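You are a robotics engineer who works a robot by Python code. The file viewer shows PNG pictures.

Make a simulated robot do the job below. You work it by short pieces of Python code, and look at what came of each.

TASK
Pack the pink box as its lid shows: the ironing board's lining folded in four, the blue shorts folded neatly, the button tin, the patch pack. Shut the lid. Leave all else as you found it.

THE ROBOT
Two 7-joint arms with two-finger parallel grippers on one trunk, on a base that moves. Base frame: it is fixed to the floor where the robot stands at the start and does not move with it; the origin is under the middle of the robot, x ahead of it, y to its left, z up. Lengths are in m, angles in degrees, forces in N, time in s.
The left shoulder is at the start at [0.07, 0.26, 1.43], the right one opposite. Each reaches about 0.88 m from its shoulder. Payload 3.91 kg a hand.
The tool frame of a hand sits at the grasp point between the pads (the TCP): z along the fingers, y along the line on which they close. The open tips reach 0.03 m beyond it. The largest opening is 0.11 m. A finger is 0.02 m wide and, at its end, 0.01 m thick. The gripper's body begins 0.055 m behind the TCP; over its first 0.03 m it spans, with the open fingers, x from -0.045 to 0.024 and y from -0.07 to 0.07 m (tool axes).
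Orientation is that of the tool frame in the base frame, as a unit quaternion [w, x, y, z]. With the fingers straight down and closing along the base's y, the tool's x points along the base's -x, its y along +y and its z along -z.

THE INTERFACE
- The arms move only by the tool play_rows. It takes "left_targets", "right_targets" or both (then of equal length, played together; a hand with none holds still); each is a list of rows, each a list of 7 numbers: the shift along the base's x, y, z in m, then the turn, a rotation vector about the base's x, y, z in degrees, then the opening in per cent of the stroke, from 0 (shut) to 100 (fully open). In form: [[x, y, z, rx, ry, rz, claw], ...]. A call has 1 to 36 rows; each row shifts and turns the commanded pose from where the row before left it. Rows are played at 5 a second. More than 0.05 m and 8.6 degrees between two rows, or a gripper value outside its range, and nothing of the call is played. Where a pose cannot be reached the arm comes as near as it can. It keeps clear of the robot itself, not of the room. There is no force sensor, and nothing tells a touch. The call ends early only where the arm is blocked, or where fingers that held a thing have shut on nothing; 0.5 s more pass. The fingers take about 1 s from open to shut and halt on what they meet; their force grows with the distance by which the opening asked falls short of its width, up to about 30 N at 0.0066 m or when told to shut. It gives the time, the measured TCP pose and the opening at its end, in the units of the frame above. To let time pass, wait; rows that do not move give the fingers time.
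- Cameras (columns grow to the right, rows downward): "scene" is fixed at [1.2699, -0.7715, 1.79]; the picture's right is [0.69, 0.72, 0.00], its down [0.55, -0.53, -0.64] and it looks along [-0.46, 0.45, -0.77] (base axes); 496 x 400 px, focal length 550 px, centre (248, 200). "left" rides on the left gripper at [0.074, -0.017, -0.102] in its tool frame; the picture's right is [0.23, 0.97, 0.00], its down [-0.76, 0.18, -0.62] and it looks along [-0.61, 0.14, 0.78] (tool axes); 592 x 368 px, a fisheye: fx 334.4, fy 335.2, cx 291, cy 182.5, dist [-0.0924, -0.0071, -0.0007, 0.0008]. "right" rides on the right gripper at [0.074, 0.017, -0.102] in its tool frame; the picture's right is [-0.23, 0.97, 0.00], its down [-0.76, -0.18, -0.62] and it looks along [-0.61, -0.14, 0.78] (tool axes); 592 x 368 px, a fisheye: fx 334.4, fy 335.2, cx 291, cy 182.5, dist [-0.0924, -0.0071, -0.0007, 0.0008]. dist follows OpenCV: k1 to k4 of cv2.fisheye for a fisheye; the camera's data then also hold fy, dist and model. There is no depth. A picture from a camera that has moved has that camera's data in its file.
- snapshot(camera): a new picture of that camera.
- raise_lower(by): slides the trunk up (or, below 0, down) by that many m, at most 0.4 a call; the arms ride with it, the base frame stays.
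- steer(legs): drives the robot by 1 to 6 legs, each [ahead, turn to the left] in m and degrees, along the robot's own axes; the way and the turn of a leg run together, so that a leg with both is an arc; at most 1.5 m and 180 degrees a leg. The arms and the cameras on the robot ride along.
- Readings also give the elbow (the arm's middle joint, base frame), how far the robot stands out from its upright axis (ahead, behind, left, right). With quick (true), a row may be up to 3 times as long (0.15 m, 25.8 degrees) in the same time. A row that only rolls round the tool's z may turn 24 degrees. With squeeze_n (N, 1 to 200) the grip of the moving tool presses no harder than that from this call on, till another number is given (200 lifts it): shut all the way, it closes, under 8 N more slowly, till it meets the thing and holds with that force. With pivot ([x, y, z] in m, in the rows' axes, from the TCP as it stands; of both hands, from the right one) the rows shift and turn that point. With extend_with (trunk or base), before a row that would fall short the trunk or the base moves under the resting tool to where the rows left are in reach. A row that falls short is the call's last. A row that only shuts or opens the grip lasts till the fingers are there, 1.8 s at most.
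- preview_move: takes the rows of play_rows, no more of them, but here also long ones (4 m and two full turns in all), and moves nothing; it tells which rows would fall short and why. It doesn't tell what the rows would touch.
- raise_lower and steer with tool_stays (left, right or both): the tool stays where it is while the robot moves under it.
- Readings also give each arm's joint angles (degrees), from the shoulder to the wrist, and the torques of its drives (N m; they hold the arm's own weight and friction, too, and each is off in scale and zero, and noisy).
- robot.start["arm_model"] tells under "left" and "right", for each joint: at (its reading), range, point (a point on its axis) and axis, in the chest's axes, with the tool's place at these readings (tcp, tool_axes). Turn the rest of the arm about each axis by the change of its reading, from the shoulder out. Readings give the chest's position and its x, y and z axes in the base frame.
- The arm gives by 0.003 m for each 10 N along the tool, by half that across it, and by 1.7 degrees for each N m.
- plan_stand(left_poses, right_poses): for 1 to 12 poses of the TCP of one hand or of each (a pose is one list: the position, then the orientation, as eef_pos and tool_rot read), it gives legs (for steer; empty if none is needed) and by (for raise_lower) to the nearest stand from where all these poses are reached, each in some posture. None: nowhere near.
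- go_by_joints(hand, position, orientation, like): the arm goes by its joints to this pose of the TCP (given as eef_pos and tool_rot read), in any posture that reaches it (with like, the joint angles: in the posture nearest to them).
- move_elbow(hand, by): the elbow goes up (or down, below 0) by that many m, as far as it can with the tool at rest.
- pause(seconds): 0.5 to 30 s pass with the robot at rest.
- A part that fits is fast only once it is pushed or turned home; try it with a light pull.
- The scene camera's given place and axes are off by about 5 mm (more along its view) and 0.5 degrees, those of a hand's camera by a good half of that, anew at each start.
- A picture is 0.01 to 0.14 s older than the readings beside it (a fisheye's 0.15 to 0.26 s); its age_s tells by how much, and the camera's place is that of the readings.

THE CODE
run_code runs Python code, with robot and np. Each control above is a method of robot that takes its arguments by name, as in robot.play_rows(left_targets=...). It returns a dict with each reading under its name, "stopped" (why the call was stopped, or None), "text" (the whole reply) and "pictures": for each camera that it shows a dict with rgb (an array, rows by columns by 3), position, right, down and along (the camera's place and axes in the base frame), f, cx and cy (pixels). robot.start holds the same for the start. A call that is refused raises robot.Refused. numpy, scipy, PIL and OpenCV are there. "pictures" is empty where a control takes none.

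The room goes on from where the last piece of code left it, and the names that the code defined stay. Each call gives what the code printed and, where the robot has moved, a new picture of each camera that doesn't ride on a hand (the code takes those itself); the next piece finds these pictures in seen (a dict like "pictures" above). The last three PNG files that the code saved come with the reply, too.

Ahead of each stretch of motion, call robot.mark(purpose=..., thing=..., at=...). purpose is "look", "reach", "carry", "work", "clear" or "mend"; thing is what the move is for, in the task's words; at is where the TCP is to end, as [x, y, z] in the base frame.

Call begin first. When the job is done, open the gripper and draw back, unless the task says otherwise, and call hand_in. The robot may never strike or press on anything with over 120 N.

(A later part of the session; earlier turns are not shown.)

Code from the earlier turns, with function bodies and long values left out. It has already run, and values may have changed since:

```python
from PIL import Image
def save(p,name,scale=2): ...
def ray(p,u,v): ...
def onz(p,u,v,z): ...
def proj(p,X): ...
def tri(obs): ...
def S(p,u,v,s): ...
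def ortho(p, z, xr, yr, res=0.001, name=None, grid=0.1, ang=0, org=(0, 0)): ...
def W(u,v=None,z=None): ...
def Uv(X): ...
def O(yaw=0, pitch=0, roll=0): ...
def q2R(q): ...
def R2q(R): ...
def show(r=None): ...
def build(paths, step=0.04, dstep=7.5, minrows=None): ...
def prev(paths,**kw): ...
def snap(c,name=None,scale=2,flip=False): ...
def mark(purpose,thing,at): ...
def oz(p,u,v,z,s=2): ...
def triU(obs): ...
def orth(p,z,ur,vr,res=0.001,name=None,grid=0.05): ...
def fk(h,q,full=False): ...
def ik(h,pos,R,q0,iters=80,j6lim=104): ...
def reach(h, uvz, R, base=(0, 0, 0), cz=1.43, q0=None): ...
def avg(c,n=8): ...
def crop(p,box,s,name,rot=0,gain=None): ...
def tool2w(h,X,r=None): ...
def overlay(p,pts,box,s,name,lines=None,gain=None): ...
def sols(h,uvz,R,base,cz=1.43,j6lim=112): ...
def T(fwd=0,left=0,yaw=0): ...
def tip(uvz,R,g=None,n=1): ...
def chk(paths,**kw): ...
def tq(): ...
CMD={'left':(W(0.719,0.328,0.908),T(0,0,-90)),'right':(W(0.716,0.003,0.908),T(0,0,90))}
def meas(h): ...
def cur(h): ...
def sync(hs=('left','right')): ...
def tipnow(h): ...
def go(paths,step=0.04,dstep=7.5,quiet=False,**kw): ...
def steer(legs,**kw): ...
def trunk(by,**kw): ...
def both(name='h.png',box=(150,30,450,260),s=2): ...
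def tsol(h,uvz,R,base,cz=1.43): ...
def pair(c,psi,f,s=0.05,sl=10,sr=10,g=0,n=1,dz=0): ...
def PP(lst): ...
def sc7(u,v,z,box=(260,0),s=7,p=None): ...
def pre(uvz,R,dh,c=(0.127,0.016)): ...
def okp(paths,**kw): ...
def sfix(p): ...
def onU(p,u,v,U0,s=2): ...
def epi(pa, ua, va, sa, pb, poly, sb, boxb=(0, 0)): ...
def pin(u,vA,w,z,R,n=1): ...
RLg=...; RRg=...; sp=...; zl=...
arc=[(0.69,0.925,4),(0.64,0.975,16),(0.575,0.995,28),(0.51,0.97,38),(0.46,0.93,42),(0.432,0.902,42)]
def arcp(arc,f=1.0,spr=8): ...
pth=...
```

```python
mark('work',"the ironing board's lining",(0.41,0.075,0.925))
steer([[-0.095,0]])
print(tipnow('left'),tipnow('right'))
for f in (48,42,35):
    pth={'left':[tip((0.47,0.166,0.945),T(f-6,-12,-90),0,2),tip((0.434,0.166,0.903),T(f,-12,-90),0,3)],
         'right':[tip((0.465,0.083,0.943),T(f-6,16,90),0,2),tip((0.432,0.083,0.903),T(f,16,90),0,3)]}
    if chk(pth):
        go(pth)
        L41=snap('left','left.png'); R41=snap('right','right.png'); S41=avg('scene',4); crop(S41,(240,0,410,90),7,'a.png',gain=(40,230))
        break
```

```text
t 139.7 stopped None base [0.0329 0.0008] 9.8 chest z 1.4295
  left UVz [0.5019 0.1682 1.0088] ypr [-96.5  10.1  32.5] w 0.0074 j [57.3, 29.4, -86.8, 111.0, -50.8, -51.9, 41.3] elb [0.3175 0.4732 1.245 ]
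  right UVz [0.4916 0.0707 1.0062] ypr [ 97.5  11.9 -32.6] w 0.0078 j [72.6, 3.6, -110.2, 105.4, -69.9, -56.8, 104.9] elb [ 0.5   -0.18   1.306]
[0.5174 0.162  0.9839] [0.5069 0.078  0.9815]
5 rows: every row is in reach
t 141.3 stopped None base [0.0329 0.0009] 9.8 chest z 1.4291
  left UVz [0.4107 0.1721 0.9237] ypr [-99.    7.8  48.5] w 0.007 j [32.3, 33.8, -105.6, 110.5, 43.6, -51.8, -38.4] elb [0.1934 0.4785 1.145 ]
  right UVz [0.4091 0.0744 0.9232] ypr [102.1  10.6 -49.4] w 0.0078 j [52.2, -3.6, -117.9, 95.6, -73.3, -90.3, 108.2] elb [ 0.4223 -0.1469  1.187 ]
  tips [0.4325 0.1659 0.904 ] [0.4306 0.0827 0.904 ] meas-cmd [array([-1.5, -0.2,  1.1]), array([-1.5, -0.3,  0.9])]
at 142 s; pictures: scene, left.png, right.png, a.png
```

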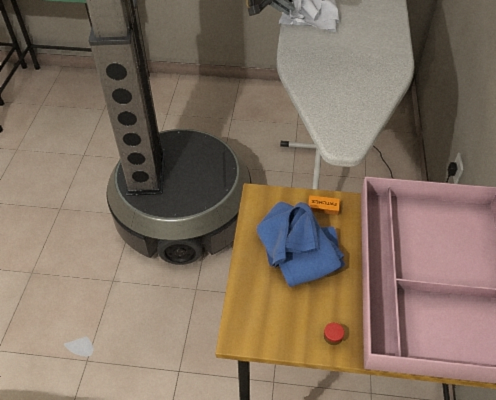

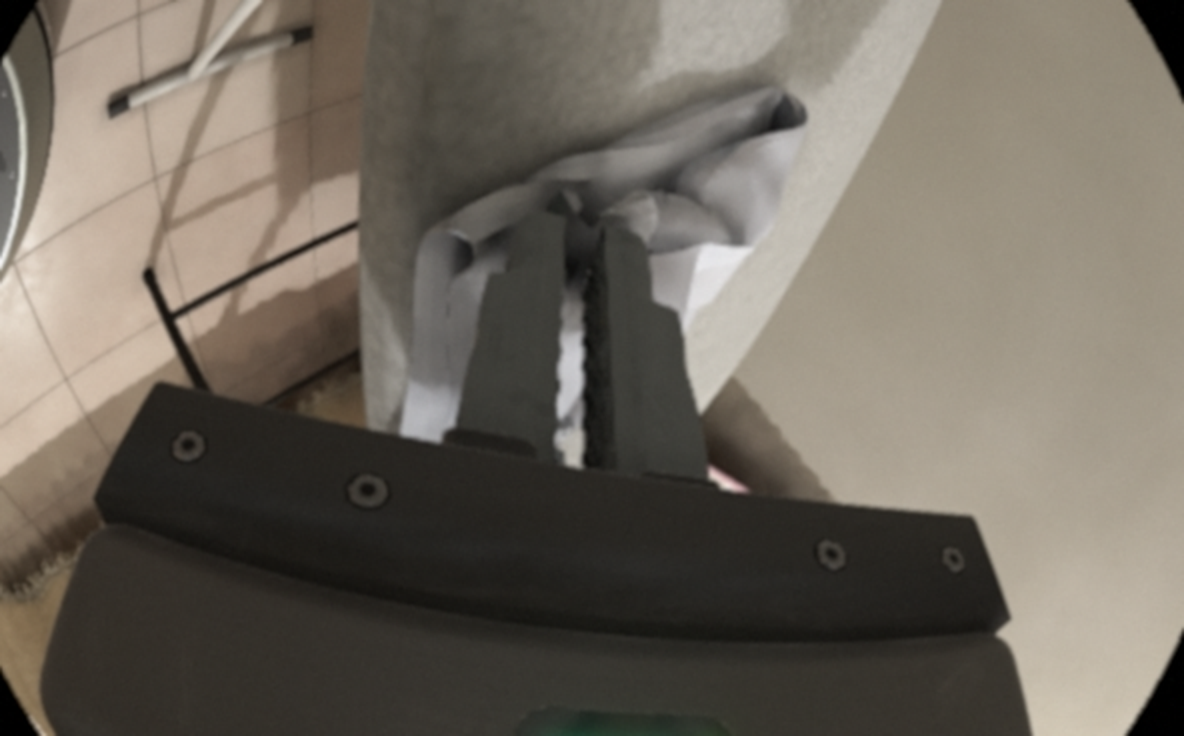

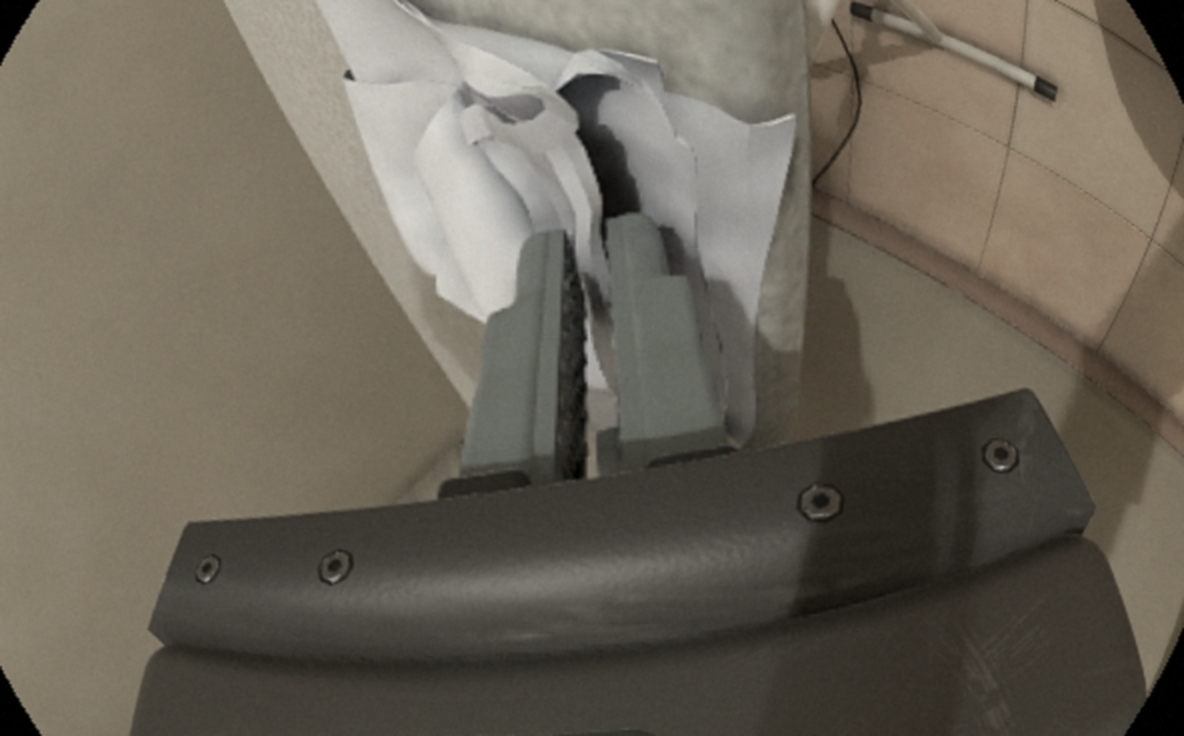

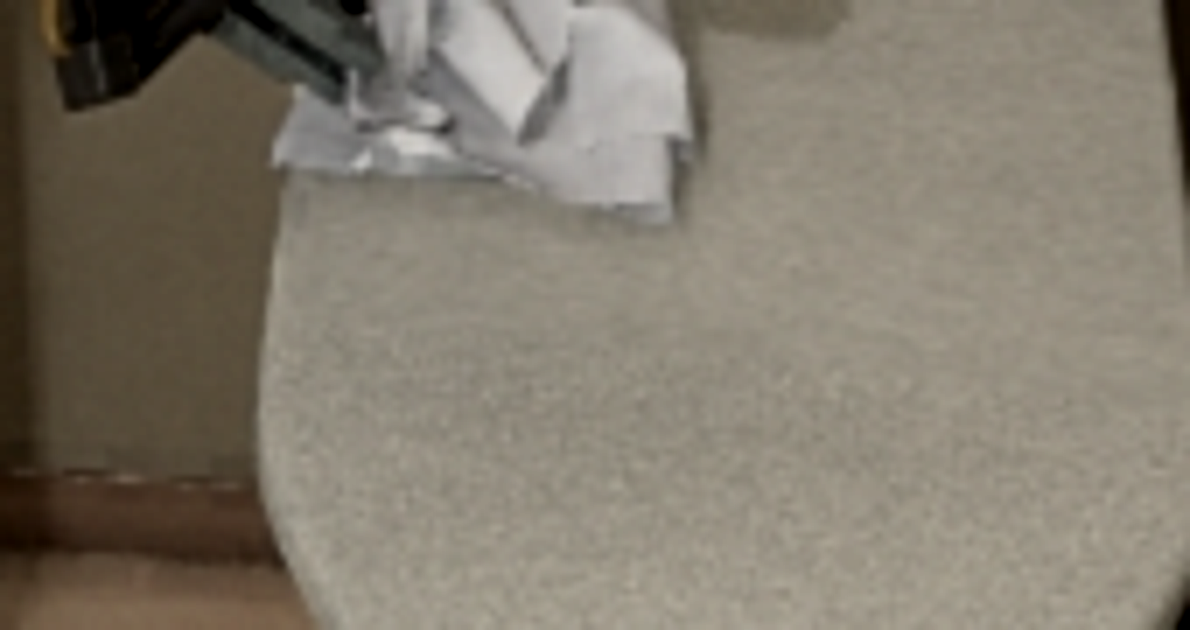

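```python
RL,RR=CMD['left'][1],CMD['right'][1]
pth={'left':[tip((0.426,0.166,0.902),RL,0,1),(None,None,24,1),tip((0.395,0.172,0.93),RL,30,3),tip((0.39,0.20,0.98),T(38,-14,-90),40,2)],
     'right':[tip((0.424,0.083,0.902),RR,0,1),(None,None,24,1),tip((0.395,0.072,0.93),RR,30,3),tip((0.40,0.04,0.98),T(36,22,90),40,2)]}
if chk(pth):
    mark('clear',"the ironing board's lining",(0.38,0.03,1.0))
    go(pth)
    L42=avg('left',3); R42=avg('right',3); save(L42,'left.png'); save(R42,'right.png'); S42=avg('scene',6); crop(S42,(265,0,355,45),13,'a.png',gain=(60,230))
```

```text
7 rows: every row is in reach
t 143.8 stopped None base [0.0329 0.0009] 9.8 chest z 1.4295
  left UVz [0.3702 0.2065 1.0042] ypr [-98.7  11.1  39.2] w 0.044 j [47.0, 45.7, -110.7, 131.7, 19.9, -64.1, -13.9] elb [0.2131 0.5479 1.227 ]
  right UVz [0.3816 0.0271 1.0034] ypr [103.3  17.8 -38.1] w 0.044 j [34.8, 19.6, -81.5, 125.3, -61.0, -88.7, 61.5] elb [ 0.3742 -0.307   1.131 ]
  tips [0.3883 0.1992 0.9814] [0.398  0.0383 0.9809] meas-cmd [array([-1.9, -0.7,  1.3]), array([-2. , -1.7,  0.9])]
at 144 s; pictures: scene, left.png, right.png, a.png
```

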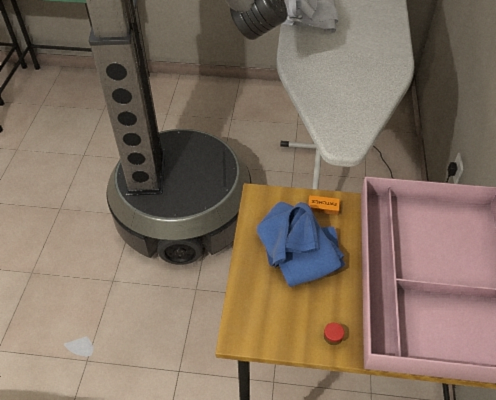

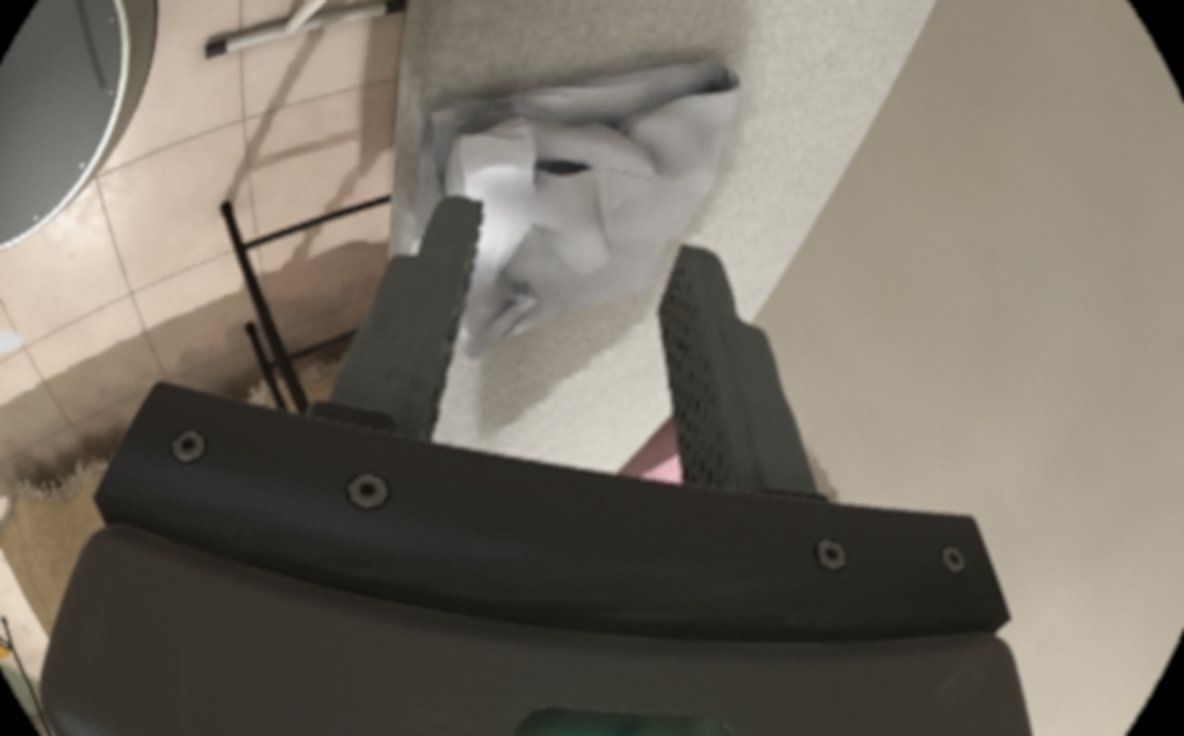

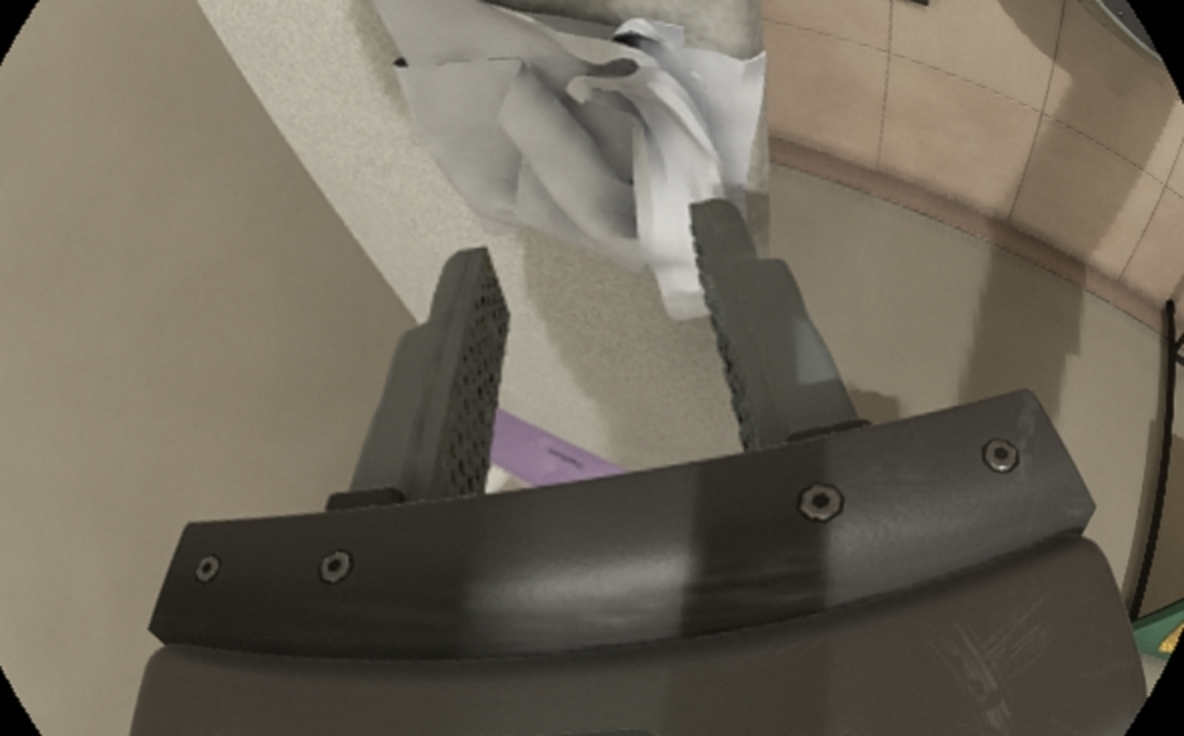

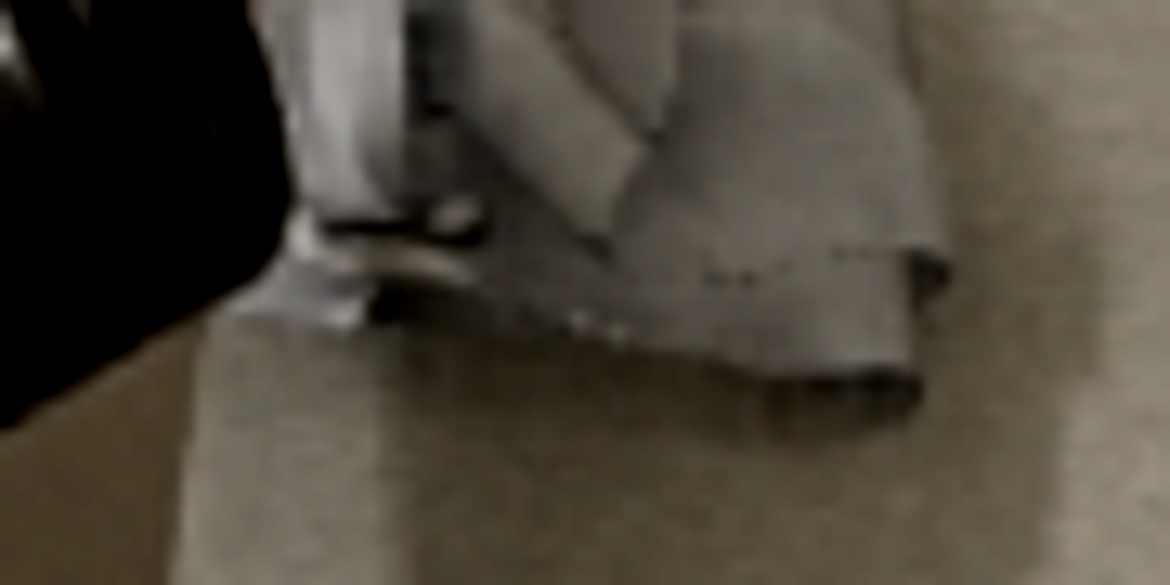

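```python
L42=avg('left',8); R42=avg('right',8)
crop(L42,(195,15,385,190),6,'a.png',gain=(60,210),rot=90)
crop(R42,(175,0,400,170),6,'b.png',gain=(70,225),rot=-90)
ims=[orth(p,0.892,(0.37,0.60),(0.0,0.22),0.0003,grid=0.02) for p in (L42,R42)]
im=np.hstack(ims).astype(float); Image.fromarray(np.clip((im-60)/165*255,0,255).astype(np.uint8)).save('c.png')
```

```text
at 144 s; pictures: a.png, b.png, c.png
```

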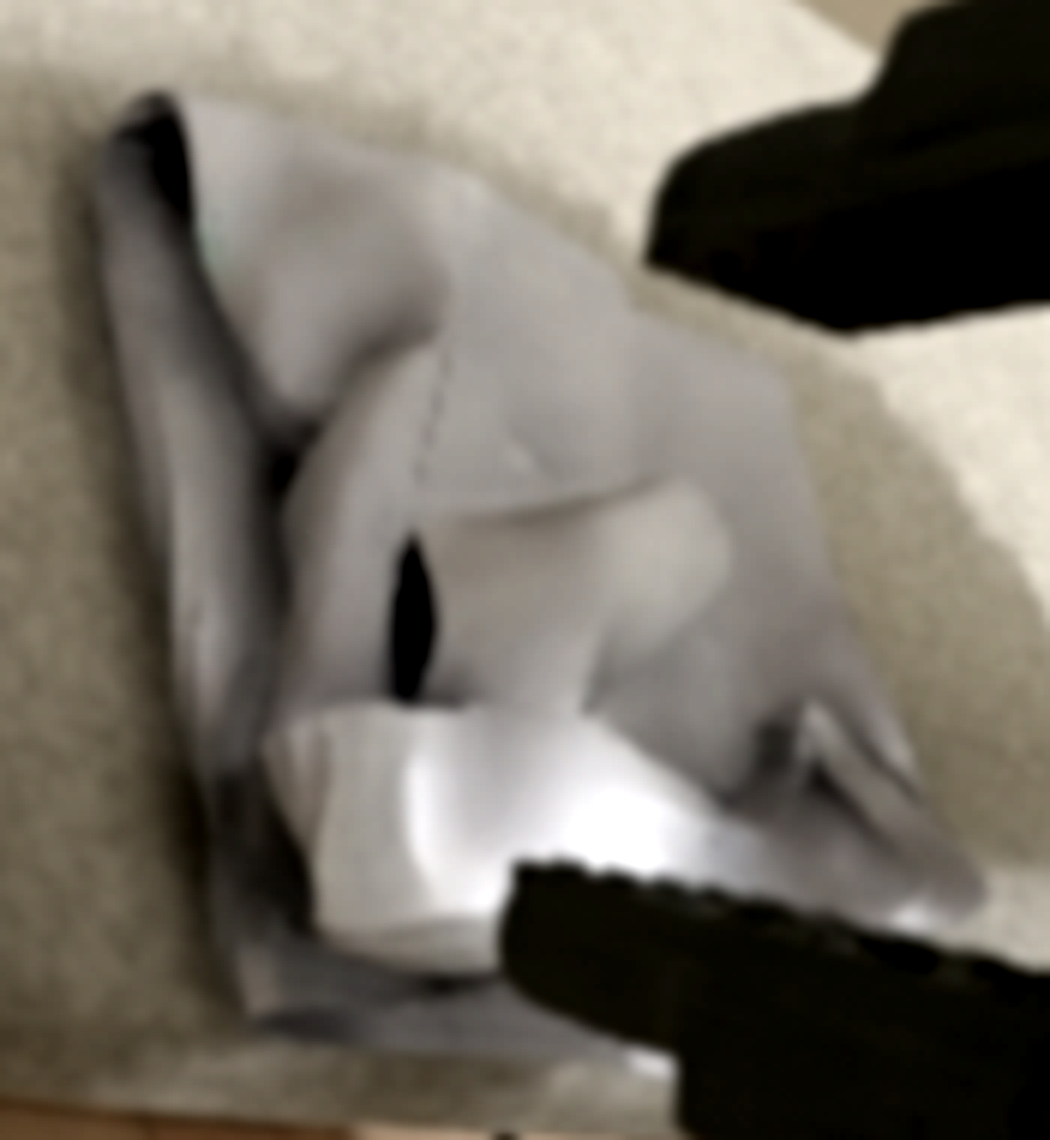

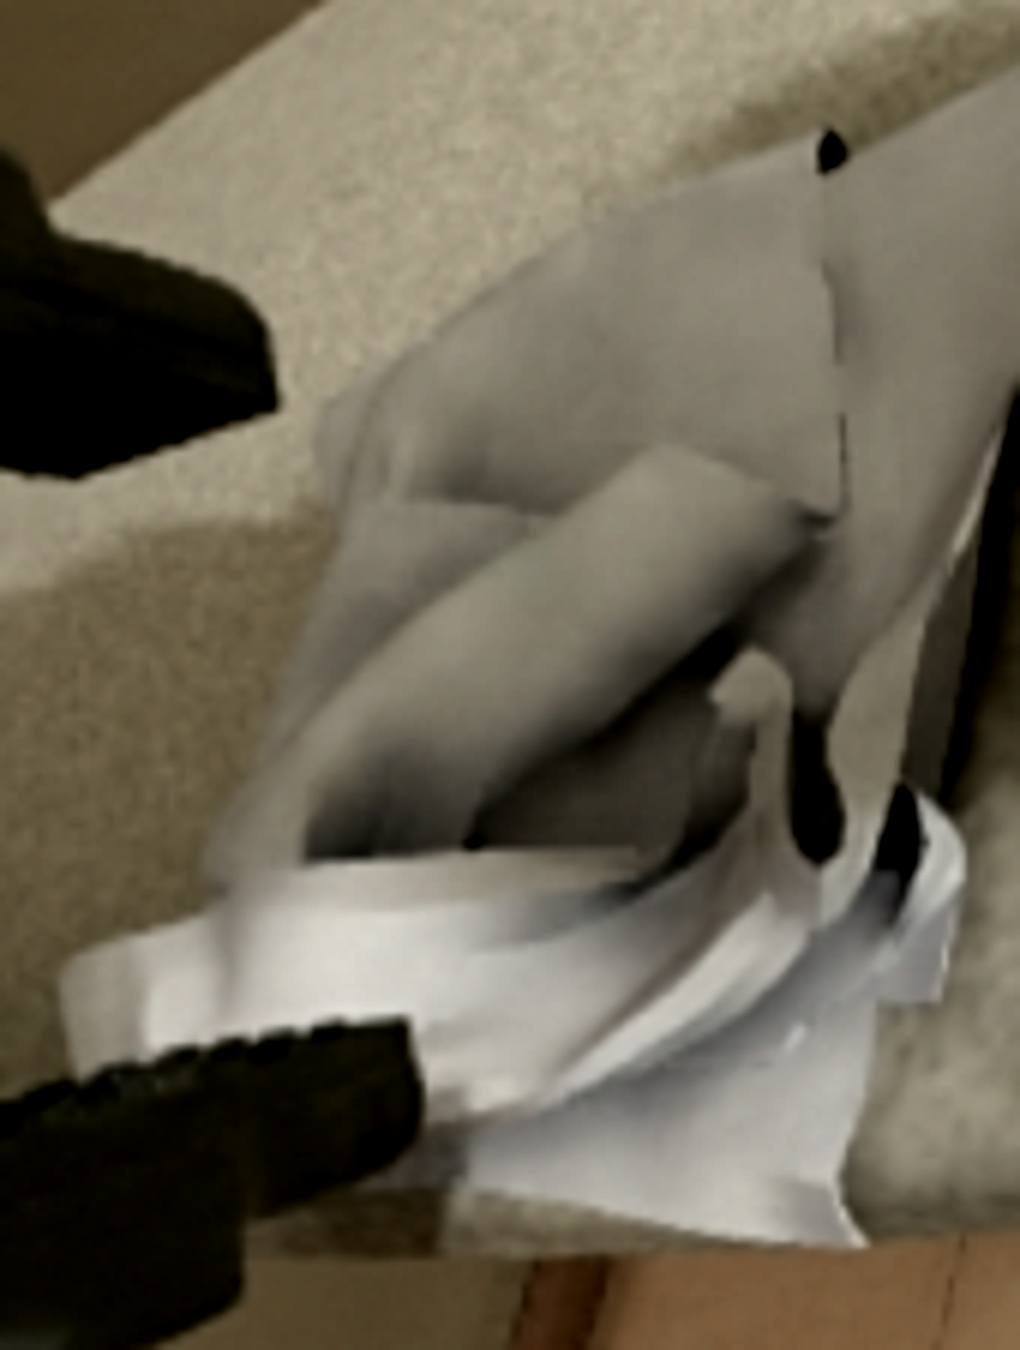

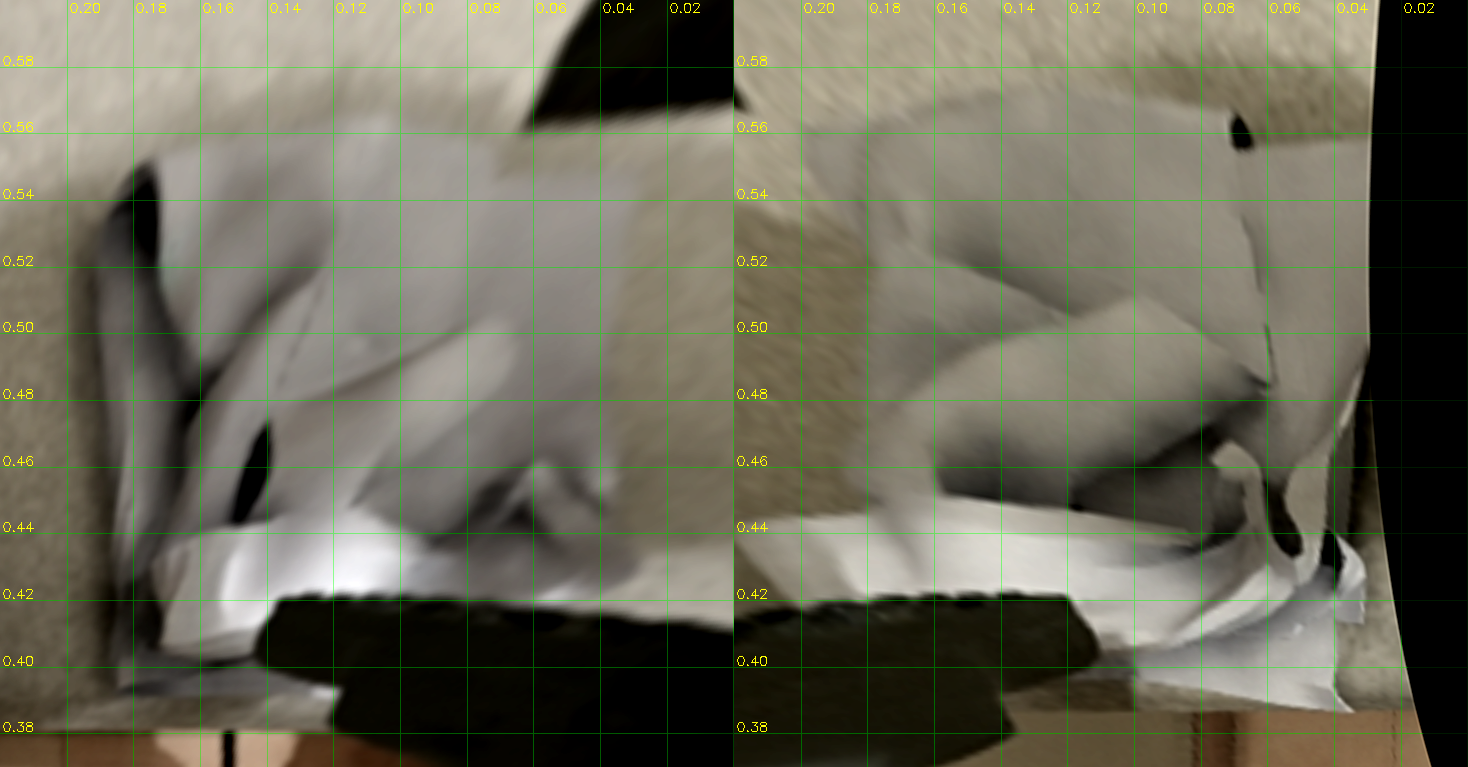

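```python
pth={'left':[tip((0.50,0.215,0.965),T(3,-8,-90),80)],
     'right':[tip((0.49,0.085,0.96),T(3,8,90),80)]}
if chk(pth):
    mark('mend',"the ironing board's lining",(0.49,0.08,0.99))
    go(pth)
    L43=avg('left',6); R43=avg('right',6)
    crop(L43,(140,0,450,240),4,'a.png',gain=(60,215),rot=90); crop(R43,(140,0,450,240),4,'b.png',gain=(60,225),rot=-90)
    ims=[orth(p,0.892,(0.37,0.60),(0.0,0.22),0.0003,grid=0.02) for p in (L43,R43)]
    im=np.hstack(ims).astype(float); Image.fromarray(np.clip((im-60)/165*255,0,255).astype(np.uint8)).save('c.png')
```

```text
5 rows: every row is in reach
t 148.3 stopped None base [0.0329 0.0009] 9.8 chest z 1.4297
  left UVz [0.4971 0.2185 0.9962] ypr [-90.4   8.    3.3] w 0.0881 j [82.2, 22.1, -114.6, 96.3, -54.6, -9.4, 61.9] elb [0.3894 0.441  1.368 ]
  right UVz [0.4871 0.0804 0.9905] ypr [90.5  8.  -3.3] w 0.0881 j [19.8, -7.2, -43.7, 93.6, 37.1, -107.9, -71.2] elb [ 0.2808 -0.1531  1.087 ]
  tips [0.4987 0.2143 0.9665] [0.4888 0.0845 0.9608] meas-cmd [array([-1.4, -0.7,  1.5]), array([-1.3, -0.5,  0.8])]
at 148 s; pictures: scene, a.png, b.png, c.png
```

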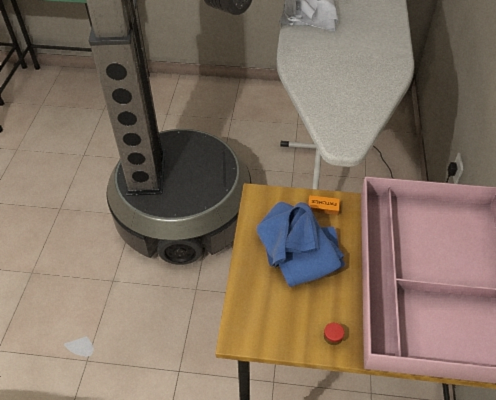

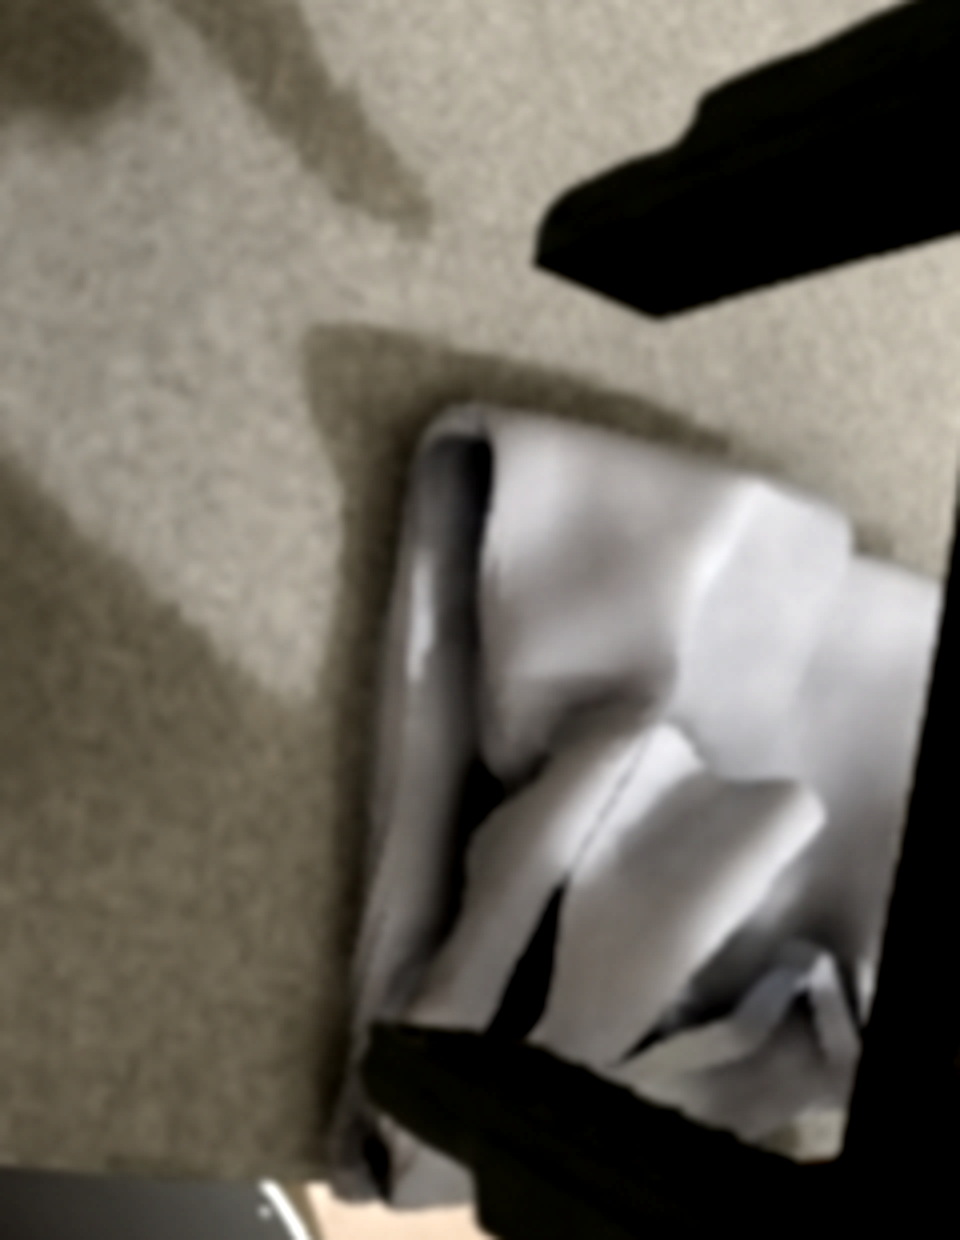

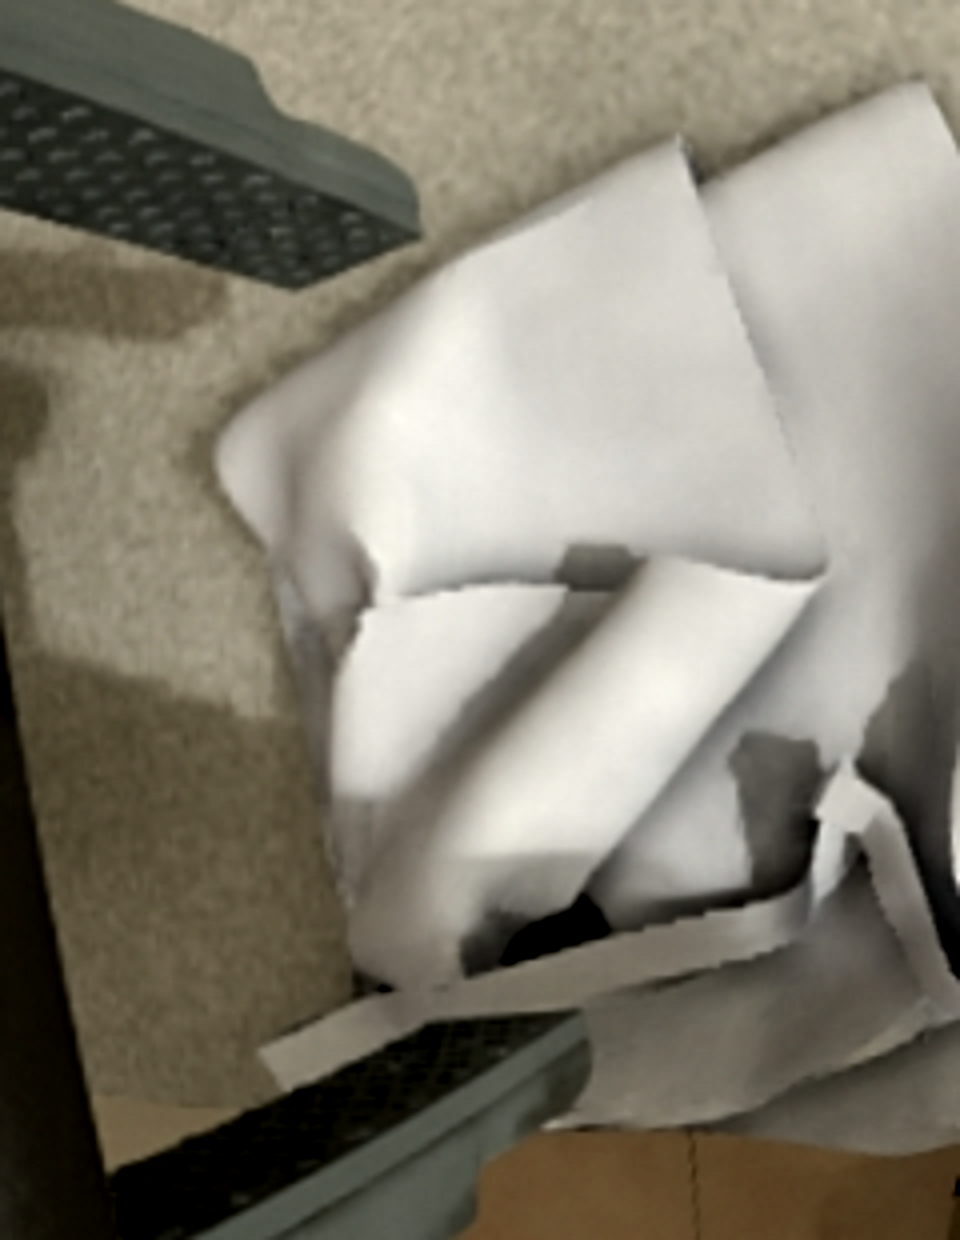

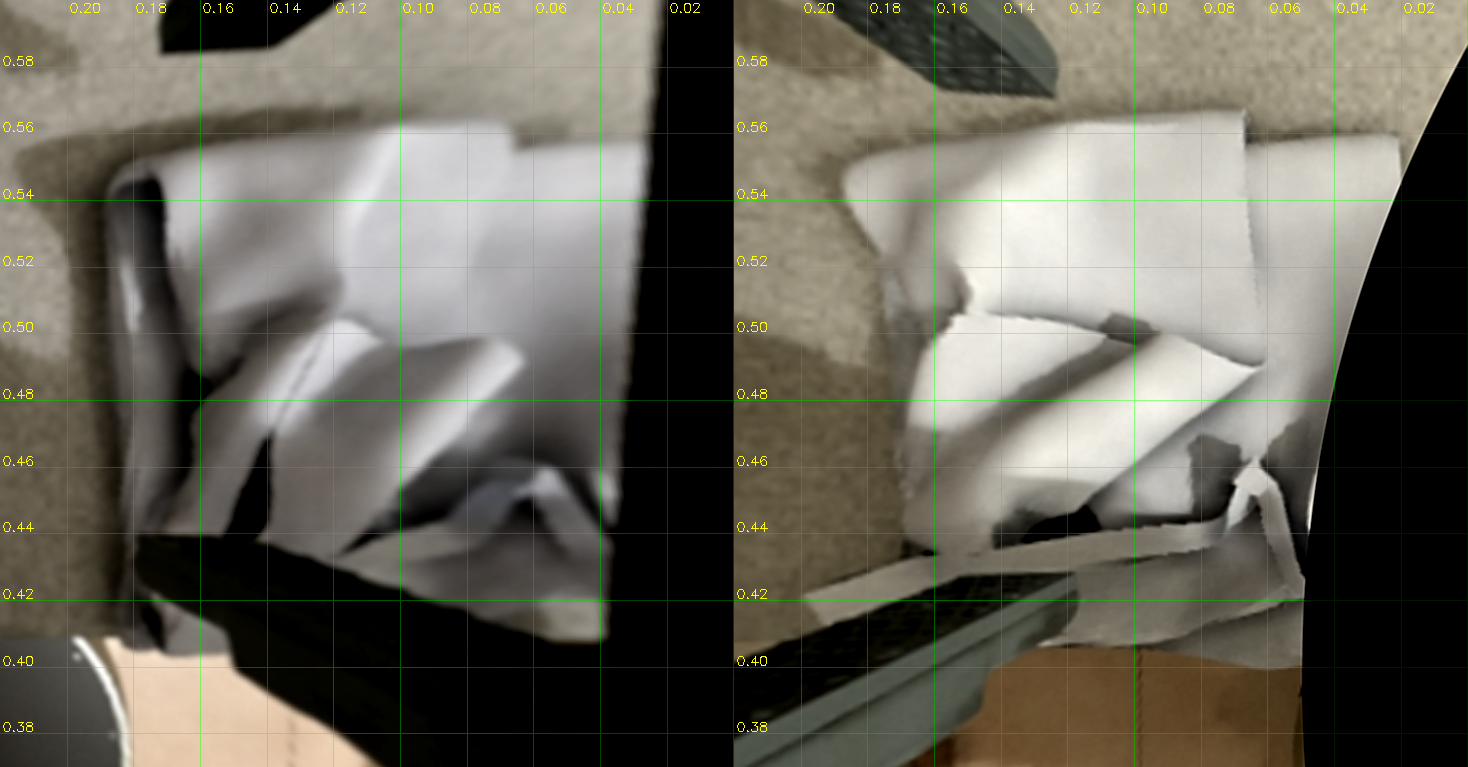

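```python
def La(x,y): return (L43,140+(1240-y)/4-0.5,x/4-0.5)
def Rb(x,y): return (R43,140+y/4-0.5,(960-x)/4-0.5)
print('NR corner',triU([La(668,725),Rb(365,610)]))
print('valley',triU([La(710,772),Rb(570,590)]))
print('roll top',triU([La(805,785),Rb(660,556)]))
print('L3 corner',triU([La(820,955),Rb(845,765)]))
print('fold corner',triU([(L42,195+(1140-740)/6-0.5,15+268/6-0.5),(R42,175+965/6-0.5,(1020-65)/6-0.5)]),triU([(L42,195+(1140-740)/6-0.5,15+268/6-0.5),Rb(258,1052)]))
print('spine left',triU([La(470,410),Rb(222,445)]))
S43=avg('scene',8); crop(S43,(265,0,355,45),13,'a.png',gain=(60,230))
```

```text
NR corner (array([0.5014, 0.1365, 0.9116]), [0.0002, 0.0002])
valley (array([0.4974, 0.1062, 0.8948]), [0.001, 0.001])
roll top (array([0.4977, 0.0844, 0.9024]), [0.0005, 0.0005])
L3 corner (array([0.4609, 0.0627, 0.8955]), [0.001, 0.001])
fold corner (array([0.4248, 0.1841, 0.9081]), [0.0039, 0.0039]) (array([0.4233, 0.184 , 0.9052]), [0.0012, 0.0012])
spine left (array([0.5483, 0.1816, 0.8955]), [0.0011, 0.0011])
at 148 s; pictures: a.png
```

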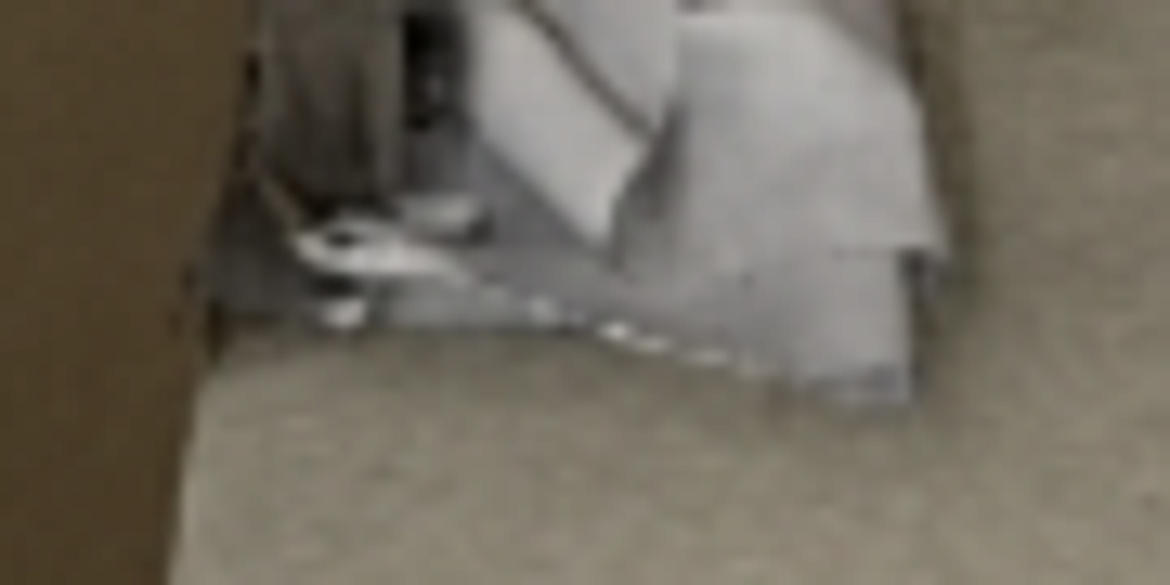

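```python
RRg=T(0,0,90)
def pinU(uA,v,w,z,R,n=1): return tip((uA-w/2,v,z),R,w/0.11*100,n)
pth={'right':[pinU(0.512,0.057,0.032,0.915,RRg,2),pinU(0.512,0.057,0.032,0.880,RRg,2),pinU(0.512,0.057,0.032,0.880,RRg,1),pinU(0.512,0.057,0.109,0.880,RRg,8),(None,None,None,1)]}
if chk(pth):
    mark('work',"the ironing board's lining",(0.458,0.057,0.91))
    go(pth)
    L44=avg('left',4); R44=avg('right',4); save(R44,'right.png'); crop(L44,(140,0,450,240),4,'a.png',gain=(60,215),rot=90)
```

```text
14 rows: right hand would fall short: row 4 (row 4: the arm would meet the robot's body; short by 0.017 m and 0.0 degrees; another posture of the arm reaches the last pose; with extend_with the robot looks for a place from which the rows are in reach)
at 148 s; pictures: scene
```

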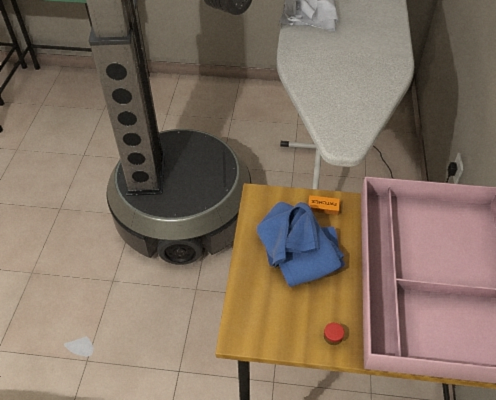

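```python
show()
```

```text
t 148.3 stopped None base [0.0329 0.0009] 9.8 chest z 1.4297
  left UVz [0.4971 0.2185 0.9962] ypr [-90.4   8.    3.3] w 0.0881 j [82.2, 22.1, -114.6, 96.3, -54.6, -9.4, 61.9] elb [0.3894 0.441  1.368 ]
  right UVz [0.4871 0.0804 0.9905] ypr [90.5  8.  -3.3] w 0.0881 j [19.8, -7.2, -43.7, 93.6, 37.1, -107.9, -71.2] elb [ 0.2808 -0.1531  1.087 ]
at 148 s; pictures: none, as the robot has not moved
```

```python
l=avg('left',4); r=avg('right',4); s=avg('scene',4)
save(l,'l.png',2); save(r,'r.png',2); save(s,'s.png',2)
```

```text
at 148 s; pictures: l.png, r.png, s.png
```

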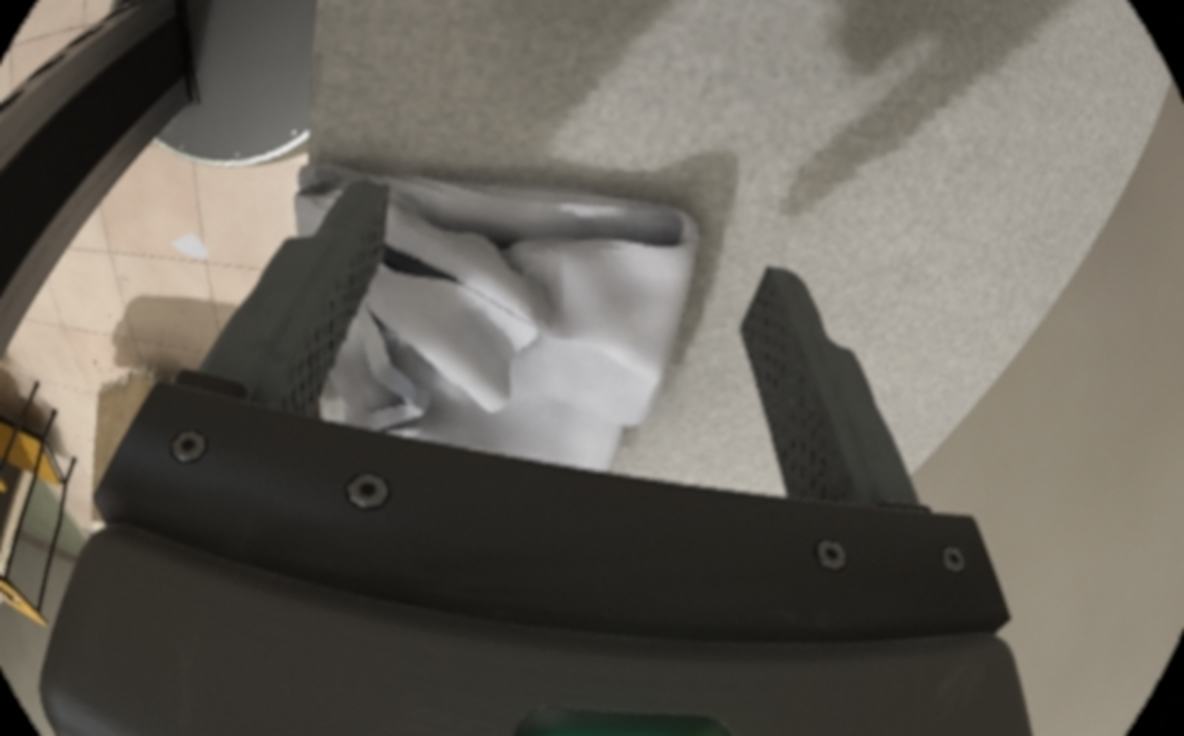

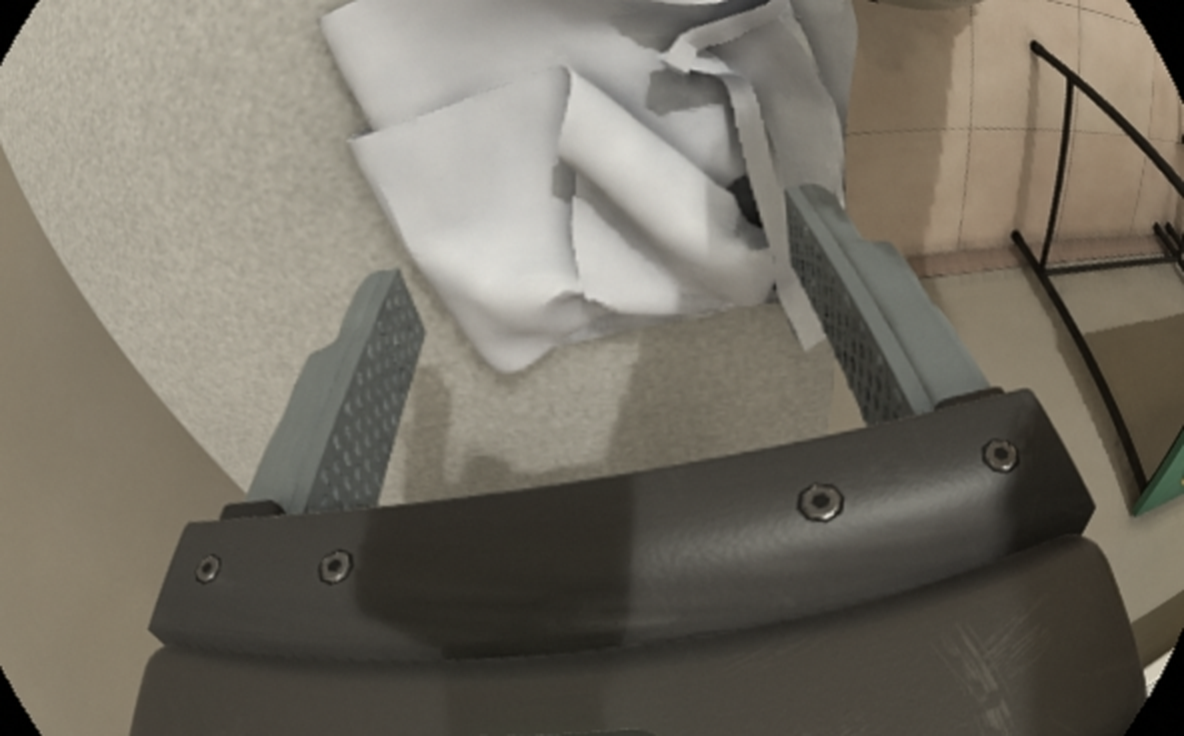

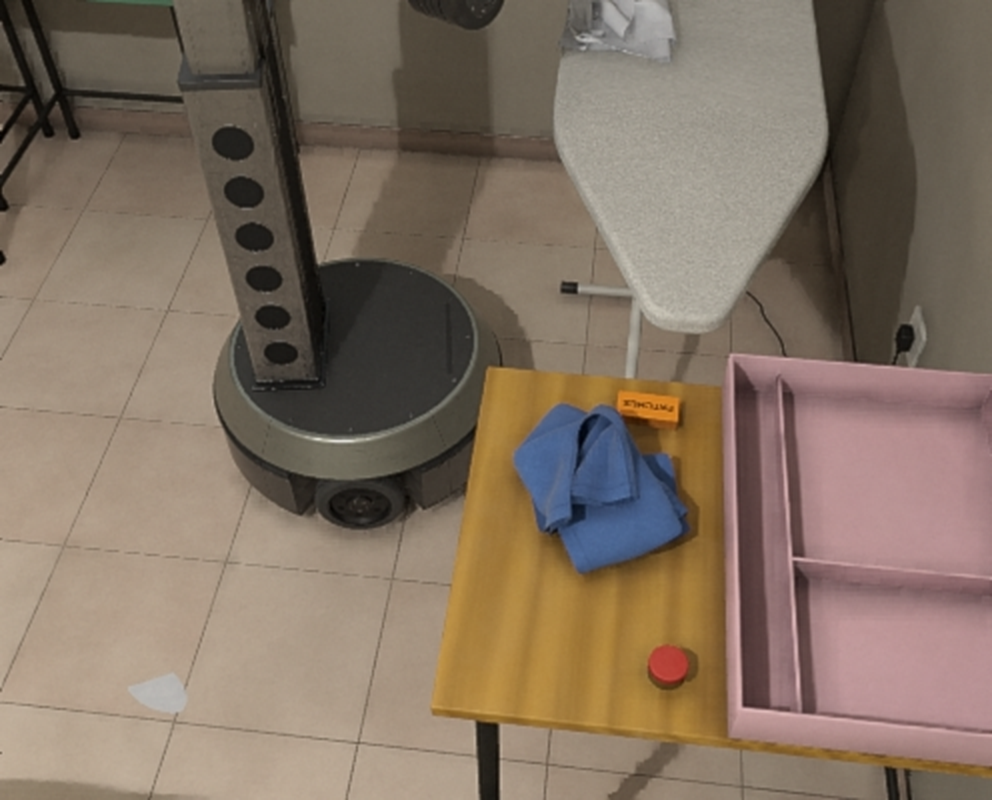

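```python
l=avg('left',8); r=avg('right',8); s=avg('scene',12)
crop(l,(135,70,365,245),5,'l.png',rot=90,gain=(40,215))
crop(r,(150,0,440,200),4,'r.png',rot=-90,gain=(60,240))
crop(s,(265,0,355,45),10,'s.png',gain=(60,230))
```

```text
at 148 s; pictures: l.png, r.png, s.png
```

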